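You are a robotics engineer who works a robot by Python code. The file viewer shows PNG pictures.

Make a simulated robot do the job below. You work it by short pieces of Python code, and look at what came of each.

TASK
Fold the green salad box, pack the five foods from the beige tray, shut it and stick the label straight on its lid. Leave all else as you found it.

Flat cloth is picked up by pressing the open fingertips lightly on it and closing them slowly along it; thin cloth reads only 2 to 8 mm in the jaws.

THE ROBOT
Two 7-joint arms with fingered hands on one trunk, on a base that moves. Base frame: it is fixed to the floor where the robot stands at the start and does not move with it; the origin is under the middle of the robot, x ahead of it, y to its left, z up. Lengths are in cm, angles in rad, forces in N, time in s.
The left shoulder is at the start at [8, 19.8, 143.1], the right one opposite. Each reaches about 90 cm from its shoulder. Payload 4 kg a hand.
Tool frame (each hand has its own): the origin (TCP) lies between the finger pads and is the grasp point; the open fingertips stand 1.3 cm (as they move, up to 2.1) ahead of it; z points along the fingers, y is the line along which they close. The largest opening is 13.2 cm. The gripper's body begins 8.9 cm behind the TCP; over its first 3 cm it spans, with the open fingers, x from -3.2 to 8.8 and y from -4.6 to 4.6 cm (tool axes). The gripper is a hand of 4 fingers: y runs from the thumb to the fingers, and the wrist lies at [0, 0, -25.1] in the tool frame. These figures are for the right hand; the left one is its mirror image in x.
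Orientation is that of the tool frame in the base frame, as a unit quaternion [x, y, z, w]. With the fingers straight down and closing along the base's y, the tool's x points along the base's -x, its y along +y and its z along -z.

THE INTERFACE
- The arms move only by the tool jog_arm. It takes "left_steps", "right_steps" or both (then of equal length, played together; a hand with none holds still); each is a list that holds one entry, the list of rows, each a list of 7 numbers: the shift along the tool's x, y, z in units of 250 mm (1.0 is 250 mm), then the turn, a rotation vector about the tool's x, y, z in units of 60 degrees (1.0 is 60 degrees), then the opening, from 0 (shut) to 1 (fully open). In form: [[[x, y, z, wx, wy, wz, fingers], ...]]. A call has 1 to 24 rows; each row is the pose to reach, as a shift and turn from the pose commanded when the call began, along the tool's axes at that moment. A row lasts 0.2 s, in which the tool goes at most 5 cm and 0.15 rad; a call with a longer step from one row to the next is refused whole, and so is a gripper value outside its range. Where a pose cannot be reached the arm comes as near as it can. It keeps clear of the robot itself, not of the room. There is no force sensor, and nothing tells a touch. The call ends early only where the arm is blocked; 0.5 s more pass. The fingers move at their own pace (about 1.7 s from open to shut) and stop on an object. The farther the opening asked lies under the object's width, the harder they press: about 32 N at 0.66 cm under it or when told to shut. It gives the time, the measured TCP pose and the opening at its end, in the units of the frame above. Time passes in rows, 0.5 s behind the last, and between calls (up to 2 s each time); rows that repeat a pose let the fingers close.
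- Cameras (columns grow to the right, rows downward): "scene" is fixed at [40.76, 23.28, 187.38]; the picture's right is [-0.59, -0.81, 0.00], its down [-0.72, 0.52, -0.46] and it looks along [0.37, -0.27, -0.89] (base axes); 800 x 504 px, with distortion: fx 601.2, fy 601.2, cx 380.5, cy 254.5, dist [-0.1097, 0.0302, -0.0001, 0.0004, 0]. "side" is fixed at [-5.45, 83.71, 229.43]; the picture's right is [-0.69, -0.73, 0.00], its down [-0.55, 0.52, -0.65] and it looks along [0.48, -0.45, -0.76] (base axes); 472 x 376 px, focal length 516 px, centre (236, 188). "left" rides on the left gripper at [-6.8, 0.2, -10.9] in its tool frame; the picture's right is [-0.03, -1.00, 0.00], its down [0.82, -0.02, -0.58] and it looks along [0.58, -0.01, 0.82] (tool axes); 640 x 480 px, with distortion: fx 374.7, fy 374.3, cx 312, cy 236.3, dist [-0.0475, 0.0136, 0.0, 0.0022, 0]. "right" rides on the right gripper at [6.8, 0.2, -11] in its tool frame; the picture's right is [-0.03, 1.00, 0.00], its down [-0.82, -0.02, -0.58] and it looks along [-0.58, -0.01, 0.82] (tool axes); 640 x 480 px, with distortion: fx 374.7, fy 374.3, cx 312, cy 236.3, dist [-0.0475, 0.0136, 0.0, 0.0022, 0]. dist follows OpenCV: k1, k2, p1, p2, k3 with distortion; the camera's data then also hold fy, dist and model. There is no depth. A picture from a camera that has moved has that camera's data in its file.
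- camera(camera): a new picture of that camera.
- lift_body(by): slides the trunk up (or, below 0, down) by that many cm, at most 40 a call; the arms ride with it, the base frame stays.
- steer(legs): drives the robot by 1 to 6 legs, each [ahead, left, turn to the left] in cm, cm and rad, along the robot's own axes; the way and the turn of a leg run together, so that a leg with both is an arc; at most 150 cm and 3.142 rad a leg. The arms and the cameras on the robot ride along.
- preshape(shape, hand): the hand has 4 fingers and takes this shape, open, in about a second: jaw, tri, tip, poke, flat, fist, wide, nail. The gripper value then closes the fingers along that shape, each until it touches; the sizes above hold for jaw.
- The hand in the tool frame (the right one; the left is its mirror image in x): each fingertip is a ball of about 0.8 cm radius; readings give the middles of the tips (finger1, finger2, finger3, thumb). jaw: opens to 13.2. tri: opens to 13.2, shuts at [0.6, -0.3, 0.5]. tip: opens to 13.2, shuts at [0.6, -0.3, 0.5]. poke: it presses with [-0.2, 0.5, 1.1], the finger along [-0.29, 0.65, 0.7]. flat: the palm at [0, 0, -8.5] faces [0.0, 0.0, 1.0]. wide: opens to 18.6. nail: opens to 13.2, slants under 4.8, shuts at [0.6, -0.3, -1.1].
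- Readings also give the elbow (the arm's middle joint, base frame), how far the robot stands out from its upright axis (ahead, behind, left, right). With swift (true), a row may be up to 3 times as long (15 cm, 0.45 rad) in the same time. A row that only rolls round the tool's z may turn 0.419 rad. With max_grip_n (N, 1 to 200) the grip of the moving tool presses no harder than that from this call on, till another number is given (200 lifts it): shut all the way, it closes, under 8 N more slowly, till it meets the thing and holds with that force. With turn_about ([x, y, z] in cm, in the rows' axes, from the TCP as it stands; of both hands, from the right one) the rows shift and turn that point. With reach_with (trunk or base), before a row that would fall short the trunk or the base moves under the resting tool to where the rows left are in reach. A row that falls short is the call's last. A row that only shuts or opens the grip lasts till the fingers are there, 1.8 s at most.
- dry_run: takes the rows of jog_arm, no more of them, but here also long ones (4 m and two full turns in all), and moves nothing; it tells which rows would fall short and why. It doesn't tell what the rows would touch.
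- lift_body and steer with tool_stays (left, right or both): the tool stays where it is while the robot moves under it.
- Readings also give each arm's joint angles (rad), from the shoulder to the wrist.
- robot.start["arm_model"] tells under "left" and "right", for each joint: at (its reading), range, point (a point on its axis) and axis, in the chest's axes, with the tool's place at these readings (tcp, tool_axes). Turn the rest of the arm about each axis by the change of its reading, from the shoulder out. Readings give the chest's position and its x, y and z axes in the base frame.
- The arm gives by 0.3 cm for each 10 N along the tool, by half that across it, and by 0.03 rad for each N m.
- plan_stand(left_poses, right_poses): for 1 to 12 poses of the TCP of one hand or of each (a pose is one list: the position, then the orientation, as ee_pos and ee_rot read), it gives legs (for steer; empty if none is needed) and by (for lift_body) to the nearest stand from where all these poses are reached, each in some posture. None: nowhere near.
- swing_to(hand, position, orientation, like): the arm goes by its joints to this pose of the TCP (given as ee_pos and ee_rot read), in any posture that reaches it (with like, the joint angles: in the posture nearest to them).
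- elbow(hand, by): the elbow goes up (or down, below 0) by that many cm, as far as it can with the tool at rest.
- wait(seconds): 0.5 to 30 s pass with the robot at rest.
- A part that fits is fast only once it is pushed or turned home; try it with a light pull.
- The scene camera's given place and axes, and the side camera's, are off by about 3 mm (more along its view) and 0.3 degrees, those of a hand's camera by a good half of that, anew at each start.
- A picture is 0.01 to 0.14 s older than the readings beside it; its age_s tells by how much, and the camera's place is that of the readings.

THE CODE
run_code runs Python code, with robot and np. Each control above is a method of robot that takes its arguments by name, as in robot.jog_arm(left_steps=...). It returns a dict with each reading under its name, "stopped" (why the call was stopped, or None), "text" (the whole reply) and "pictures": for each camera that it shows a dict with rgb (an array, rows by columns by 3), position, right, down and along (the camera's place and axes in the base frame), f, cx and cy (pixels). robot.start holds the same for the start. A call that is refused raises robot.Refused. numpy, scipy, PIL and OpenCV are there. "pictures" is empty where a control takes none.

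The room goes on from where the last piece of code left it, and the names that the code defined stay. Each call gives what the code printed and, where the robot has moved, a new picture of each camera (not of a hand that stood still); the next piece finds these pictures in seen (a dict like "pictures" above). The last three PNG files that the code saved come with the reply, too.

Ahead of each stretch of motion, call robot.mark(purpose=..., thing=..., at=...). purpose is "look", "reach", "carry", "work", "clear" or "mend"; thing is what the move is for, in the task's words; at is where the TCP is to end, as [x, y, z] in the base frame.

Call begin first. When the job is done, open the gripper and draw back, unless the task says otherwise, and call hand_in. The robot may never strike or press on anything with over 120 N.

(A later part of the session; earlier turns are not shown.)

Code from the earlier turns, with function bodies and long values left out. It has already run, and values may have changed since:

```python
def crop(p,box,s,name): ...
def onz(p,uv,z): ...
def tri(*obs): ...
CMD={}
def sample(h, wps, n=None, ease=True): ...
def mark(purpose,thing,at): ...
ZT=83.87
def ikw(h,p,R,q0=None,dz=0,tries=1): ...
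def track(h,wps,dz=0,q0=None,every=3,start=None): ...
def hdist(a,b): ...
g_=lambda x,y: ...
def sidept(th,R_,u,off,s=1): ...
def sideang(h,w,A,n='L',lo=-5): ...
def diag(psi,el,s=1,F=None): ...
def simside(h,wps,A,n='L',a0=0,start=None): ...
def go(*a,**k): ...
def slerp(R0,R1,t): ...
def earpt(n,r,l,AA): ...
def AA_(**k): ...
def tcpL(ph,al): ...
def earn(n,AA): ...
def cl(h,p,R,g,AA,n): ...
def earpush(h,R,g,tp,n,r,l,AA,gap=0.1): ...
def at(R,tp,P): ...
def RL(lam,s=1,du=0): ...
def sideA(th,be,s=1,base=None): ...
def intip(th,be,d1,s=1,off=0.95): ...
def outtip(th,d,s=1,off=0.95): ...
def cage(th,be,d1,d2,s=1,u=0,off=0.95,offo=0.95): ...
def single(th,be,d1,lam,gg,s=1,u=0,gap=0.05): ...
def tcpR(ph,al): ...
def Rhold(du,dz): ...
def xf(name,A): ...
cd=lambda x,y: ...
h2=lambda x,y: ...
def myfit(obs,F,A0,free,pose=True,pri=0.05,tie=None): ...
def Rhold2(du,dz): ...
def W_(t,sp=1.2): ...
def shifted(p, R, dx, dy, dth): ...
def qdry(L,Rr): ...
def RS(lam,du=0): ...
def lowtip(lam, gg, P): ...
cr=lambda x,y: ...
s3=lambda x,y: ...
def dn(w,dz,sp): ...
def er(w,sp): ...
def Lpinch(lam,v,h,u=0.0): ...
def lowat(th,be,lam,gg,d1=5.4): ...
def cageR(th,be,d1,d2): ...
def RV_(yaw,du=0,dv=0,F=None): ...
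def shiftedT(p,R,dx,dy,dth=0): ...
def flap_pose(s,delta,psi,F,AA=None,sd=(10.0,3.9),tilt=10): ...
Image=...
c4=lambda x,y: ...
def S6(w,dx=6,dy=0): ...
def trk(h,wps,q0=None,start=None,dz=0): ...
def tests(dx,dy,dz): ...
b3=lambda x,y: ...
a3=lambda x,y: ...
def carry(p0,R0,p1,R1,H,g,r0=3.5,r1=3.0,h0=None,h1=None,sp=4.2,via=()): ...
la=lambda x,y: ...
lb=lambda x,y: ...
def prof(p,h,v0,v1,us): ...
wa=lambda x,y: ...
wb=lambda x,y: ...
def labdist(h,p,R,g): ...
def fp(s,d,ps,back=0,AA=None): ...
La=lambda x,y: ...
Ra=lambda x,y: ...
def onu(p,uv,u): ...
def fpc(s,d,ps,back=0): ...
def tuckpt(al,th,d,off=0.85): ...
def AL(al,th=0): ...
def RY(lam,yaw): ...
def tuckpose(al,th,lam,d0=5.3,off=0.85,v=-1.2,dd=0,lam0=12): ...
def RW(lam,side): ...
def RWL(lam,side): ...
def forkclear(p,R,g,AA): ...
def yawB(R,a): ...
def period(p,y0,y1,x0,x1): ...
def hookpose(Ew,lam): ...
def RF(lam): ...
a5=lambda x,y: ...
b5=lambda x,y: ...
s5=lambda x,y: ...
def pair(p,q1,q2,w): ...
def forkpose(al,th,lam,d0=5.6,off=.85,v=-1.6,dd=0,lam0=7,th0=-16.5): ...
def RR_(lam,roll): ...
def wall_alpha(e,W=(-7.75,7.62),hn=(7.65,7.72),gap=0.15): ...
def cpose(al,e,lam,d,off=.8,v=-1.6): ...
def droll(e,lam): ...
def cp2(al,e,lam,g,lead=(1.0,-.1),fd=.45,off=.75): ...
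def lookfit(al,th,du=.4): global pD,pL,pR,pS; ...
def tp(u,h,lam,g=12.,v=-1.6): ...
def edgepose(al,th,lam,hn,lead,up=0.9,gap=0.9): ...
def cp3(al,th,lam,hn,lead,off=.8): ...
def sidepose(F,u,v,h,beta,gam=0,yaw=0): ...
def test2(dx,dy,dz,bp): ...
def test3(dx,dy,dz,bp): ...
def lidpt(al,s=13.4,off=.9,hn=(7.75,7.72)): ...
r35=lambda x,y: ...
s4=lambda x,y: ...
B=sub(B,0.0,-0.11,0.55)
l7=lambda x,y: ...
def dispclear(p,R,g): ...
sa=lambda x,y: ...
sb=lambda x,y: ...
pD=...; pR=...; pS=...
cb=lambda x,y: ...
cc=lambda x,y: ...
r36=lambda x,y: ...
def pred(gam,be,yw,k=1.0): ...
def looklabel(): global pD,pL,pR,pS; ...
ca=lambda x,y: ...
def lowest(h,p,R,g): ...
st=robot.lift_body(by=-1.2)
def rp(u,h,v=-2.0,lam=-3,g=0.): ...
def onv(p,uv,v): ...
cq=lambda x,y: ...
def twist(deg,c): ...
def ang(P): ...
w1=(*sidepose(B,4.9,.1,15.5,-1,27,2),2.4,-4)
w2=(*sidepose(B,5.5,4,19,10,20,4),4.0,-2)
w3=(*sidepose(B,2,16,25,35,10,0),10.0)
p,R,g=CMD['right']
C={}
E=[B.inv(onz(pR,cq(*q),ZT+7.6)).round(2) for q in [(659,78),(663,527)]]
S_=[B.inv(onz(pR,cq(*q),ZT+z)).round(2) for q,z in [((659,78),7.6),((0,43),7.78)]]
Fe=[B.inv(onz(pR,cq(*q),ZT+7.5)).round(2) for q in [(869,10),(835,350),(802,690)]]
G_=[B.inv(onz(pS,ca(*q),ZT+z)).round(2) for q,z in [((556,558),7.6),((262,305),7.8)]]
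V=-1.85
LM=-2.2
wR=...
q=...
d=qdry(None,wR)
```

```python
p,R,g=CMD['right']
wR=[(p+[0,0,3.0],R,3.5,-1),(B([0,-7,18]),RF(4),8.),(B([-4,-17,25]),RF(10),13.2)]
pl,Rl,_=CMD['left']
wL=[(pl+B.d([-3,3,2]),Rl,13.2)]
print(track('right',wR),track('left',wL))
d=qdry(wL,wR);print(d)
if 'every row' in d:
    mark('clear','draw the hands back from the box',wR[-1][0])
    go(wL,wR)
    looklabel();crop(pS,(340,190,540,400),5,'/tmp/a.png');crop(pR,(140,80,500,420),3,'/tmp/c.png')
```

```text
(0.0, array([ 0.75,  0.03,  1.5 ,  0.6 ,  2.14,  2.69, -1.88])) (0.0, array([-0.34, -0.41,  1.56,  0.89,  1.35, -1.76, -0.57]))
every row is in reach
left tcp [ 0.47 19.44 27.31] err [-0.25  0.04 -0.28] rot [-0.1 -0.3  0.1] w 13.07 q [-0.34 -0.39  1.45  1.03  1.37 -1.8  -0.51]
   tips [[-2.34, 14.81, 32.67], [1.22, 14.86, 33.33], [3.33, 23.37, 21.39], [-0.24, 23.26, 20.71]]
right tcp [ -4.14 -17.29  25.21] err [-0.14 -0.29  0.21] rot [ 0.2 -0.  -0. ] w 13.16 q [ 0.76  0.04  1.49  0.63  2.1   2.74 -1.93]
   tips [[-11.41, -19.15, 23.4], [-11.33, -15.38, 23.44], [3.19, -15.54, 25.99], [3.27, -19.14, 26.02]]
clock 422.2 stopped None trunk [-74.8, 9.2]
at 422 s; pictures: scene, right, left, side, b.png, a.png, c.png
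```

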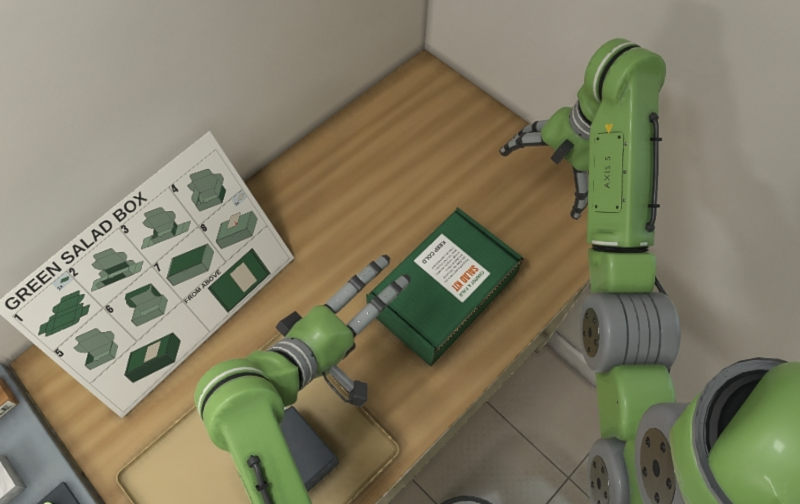

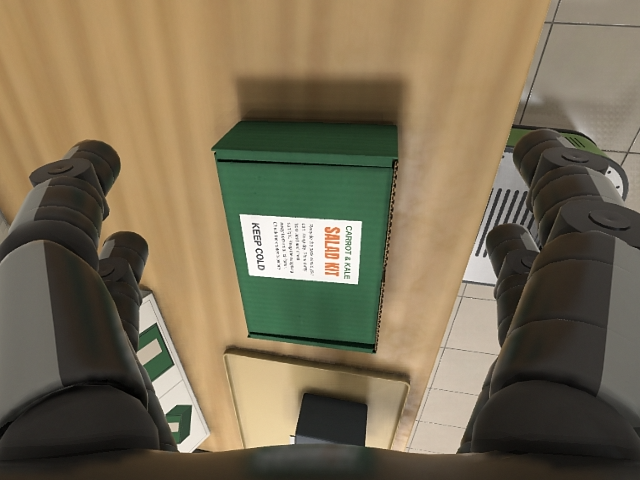

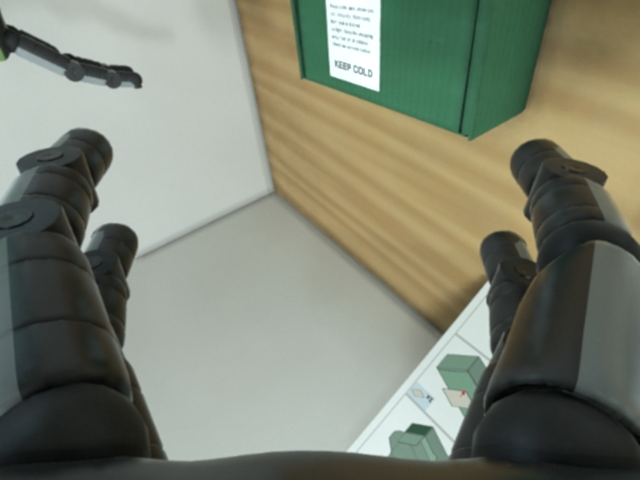

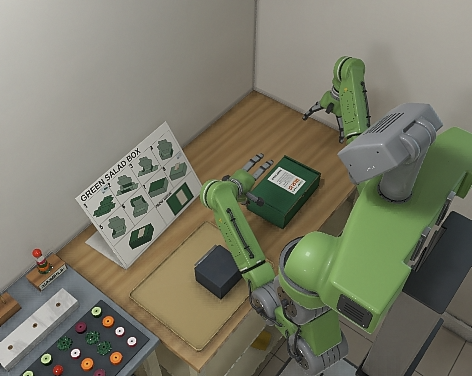

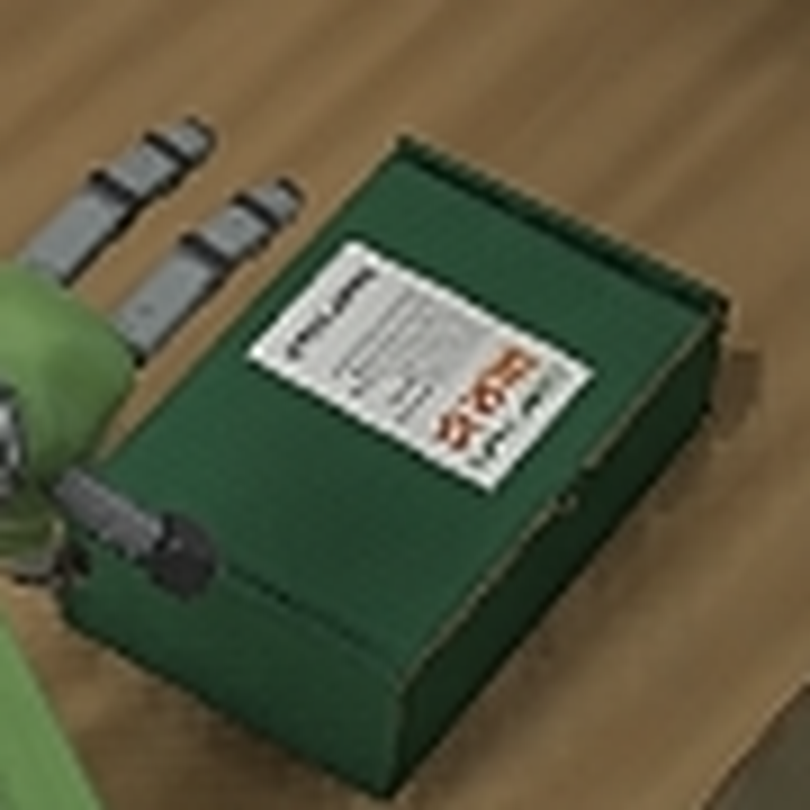

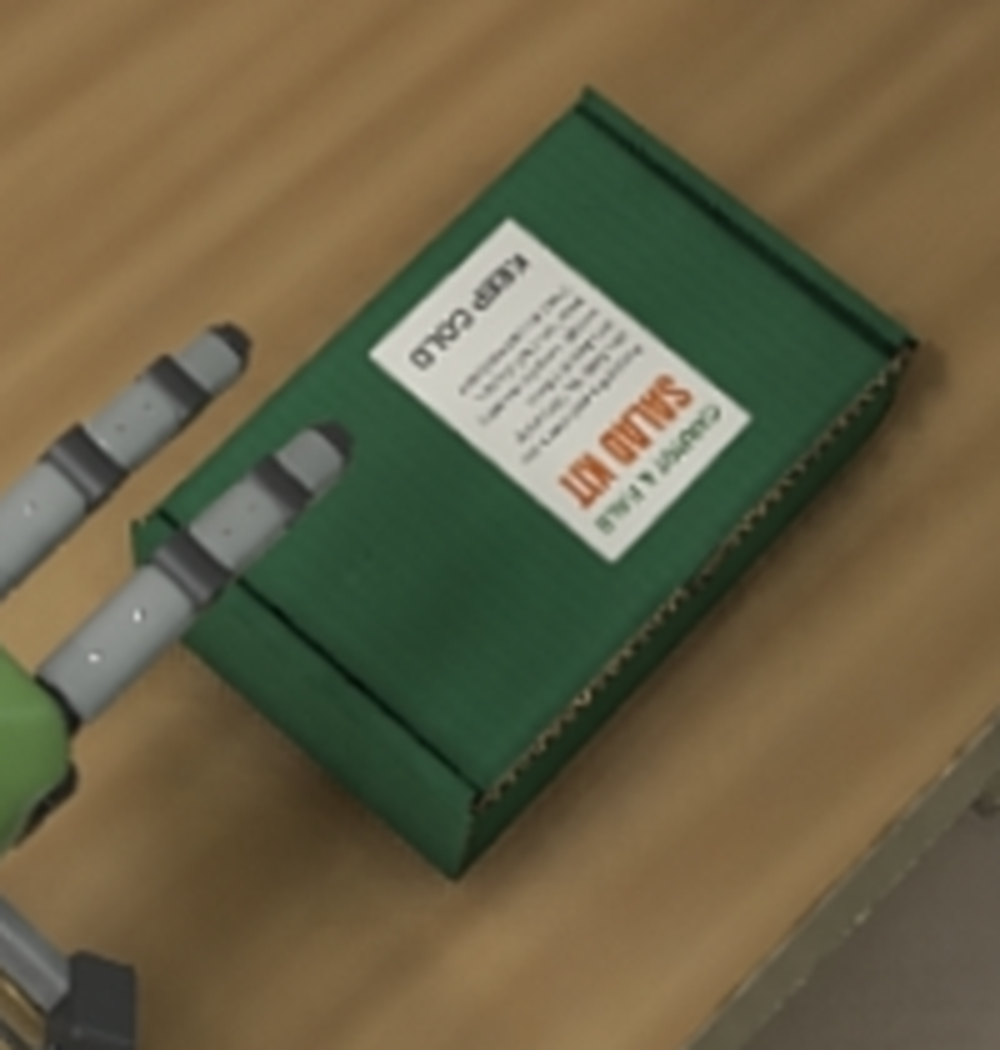

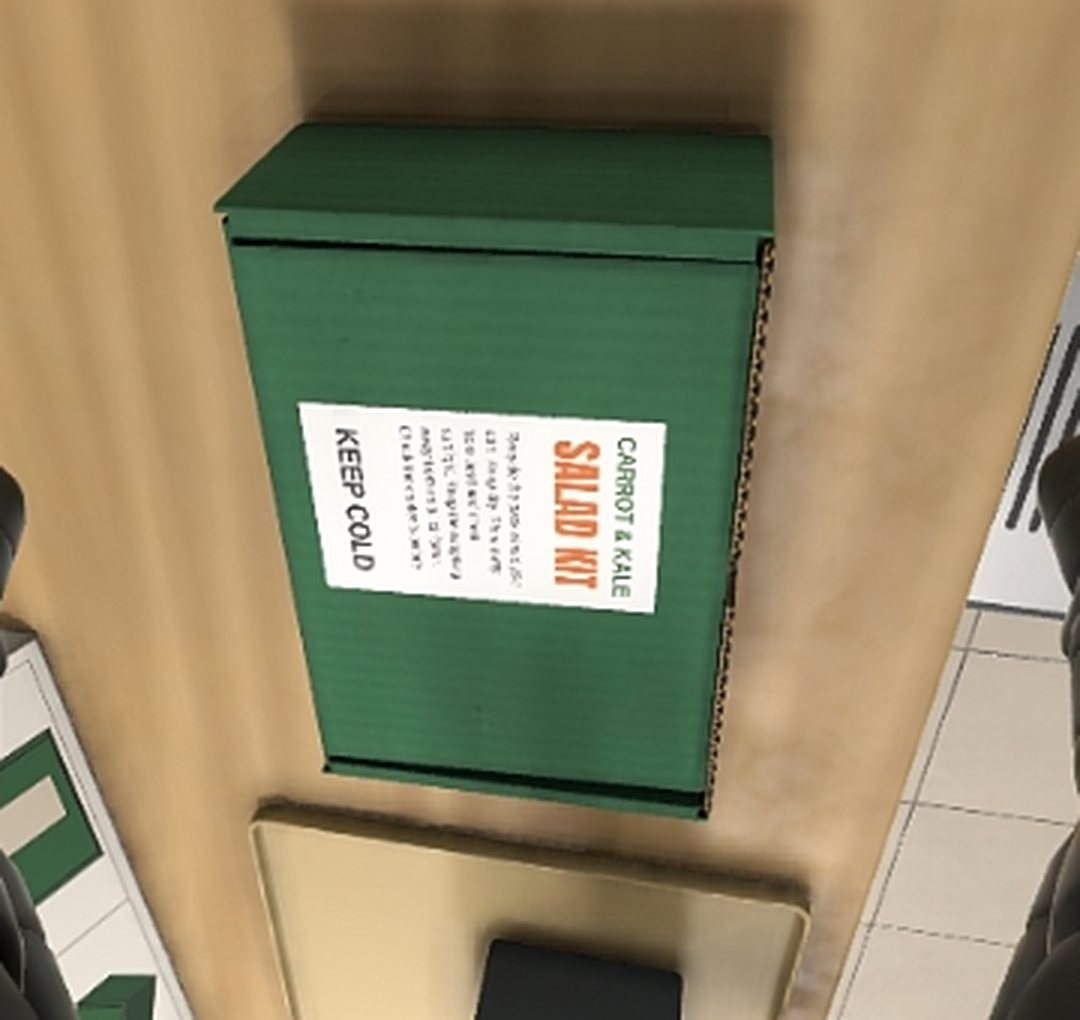

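```python
cr=lambda x,y: np.array([140+(x+.5)/3-.5,80+(y+.5)/3-.5])
def onlid(q):
    X=B.inv(onz(pR,cr(*q),ZT+7.65))
    for _ in range(3): X=B.inv(onz(pR,cr(*q),ZT+7.65+.02*X[0]))
    return X.round(2)
Lb=[onlid(q) for q in [(666,423),(299,402),(327,586),(654,613)]]
Ld=[onlid(q) for q in [(756,264),(233,245),(326,757),(704,793)]]
print('label',Lb,np.mean(Lb,0));print('lid',Ld,np.mean(Ld,0))
for i,j in((0,1),(3,2),(0,3),(1,2)): print(ang([Lb[i],Lb[j]]),ang([Ld[i],Ld[j]]))
s0=robot.start['pictures']
Image.fromarray(np.vstack([s0['scene']['rgb'],pS['rgb']])).save('/tmp/a.png')
Image.fromarray(np.hstack([s0['side']['rgb'],pD['rgb']])).resize((1888,752),Image.LANCZOS).save('/tmp/b.png')
```

```text
label [array([-5.23, -5.83,  7.55]), array([ 6.2 , -5.75,  7.77]), array([6.26, 1.9 , 7.78]), array([-5.23,  1.82,  7.55])] [ 0.5   -1.965  7.663]
lid [array([ -7.37, -11.1 ,   7.5 ]), array([  7.46, -11.01,   7.8 ]), array([ 7.51, 11.2 ,  7.8 ]), array([-7.55, 10.87,  7.5 ])] [ 0.012 -0.01   7.65 ]
0.4 0.35
0.4 1.26
90.0 90.47
89.55 89.87
at 422 s; pictures: a.png, b.png
```

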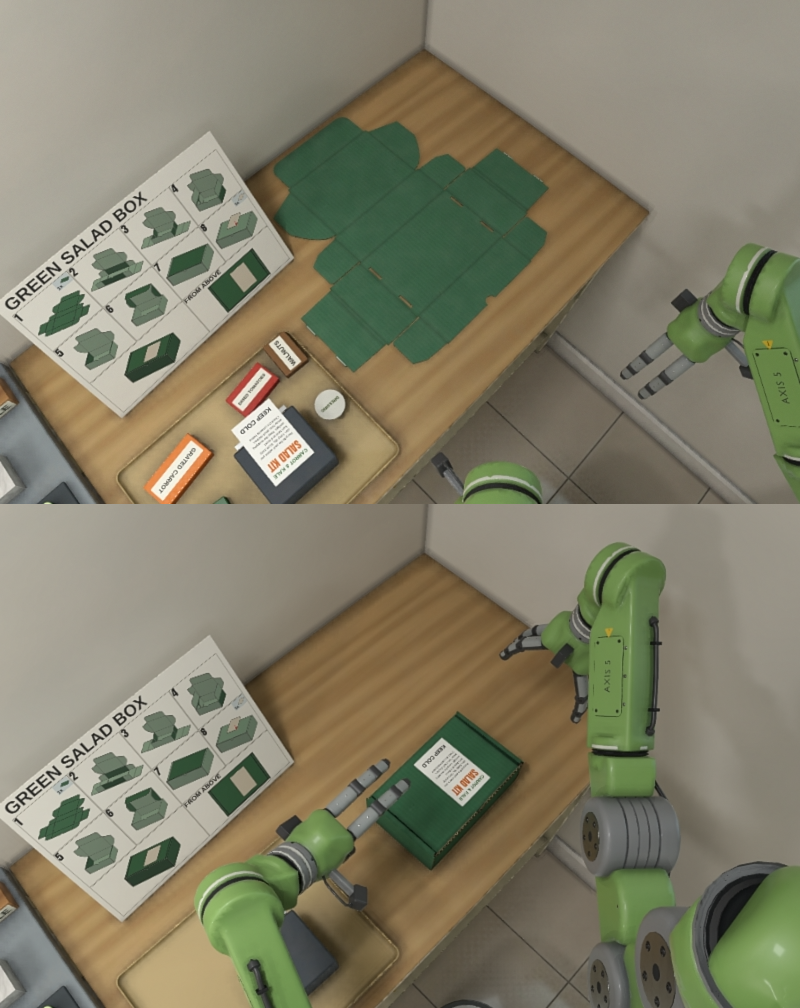

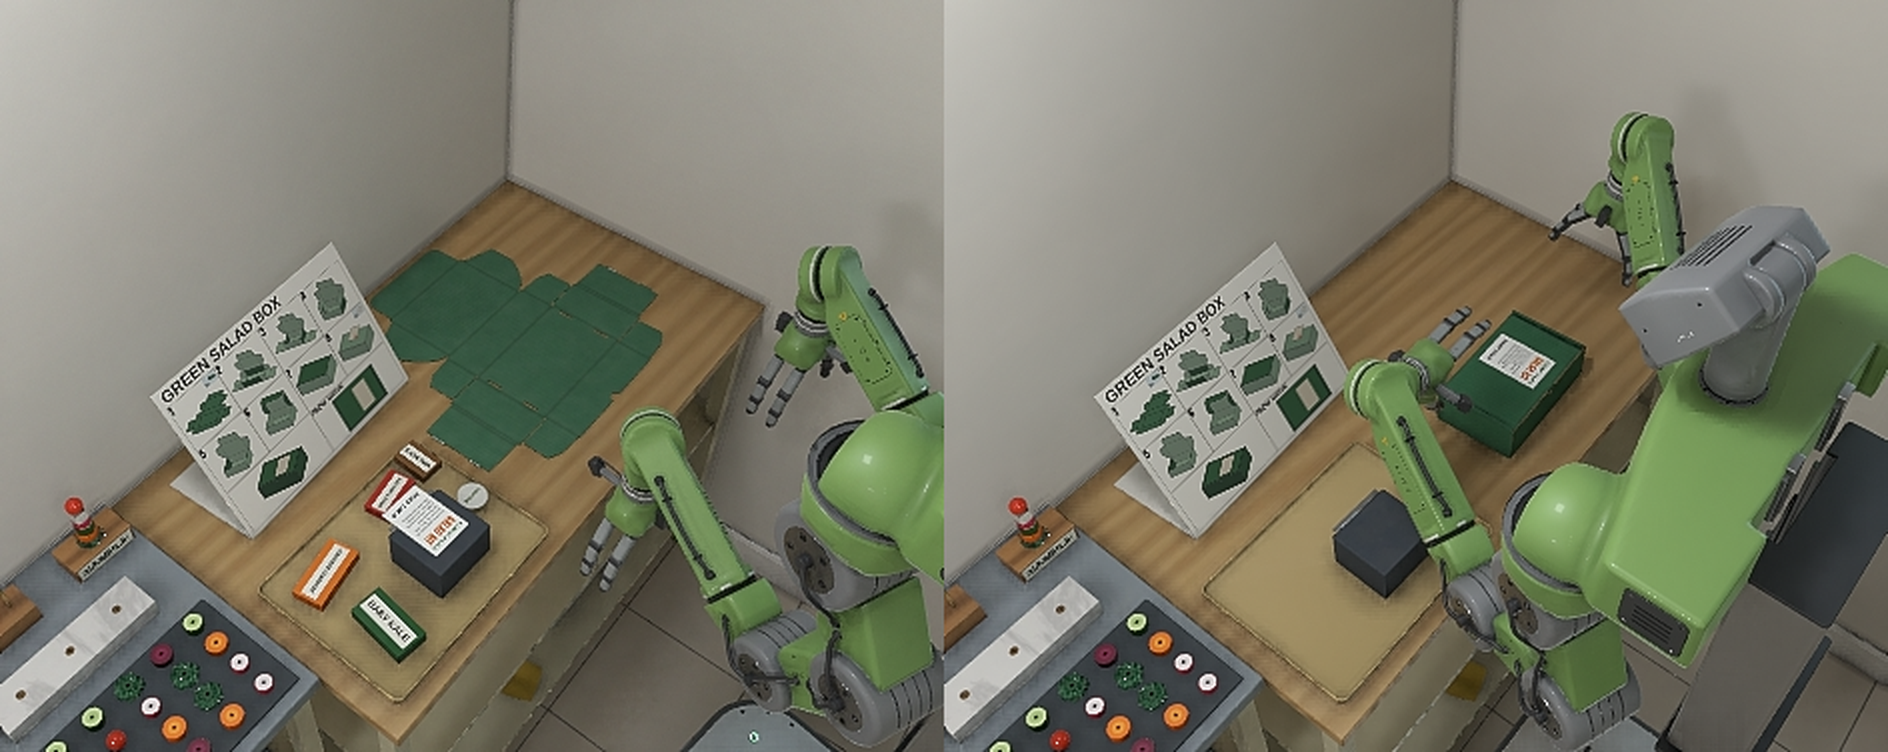

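Request:
hand_in()

```text
Handed in.
```

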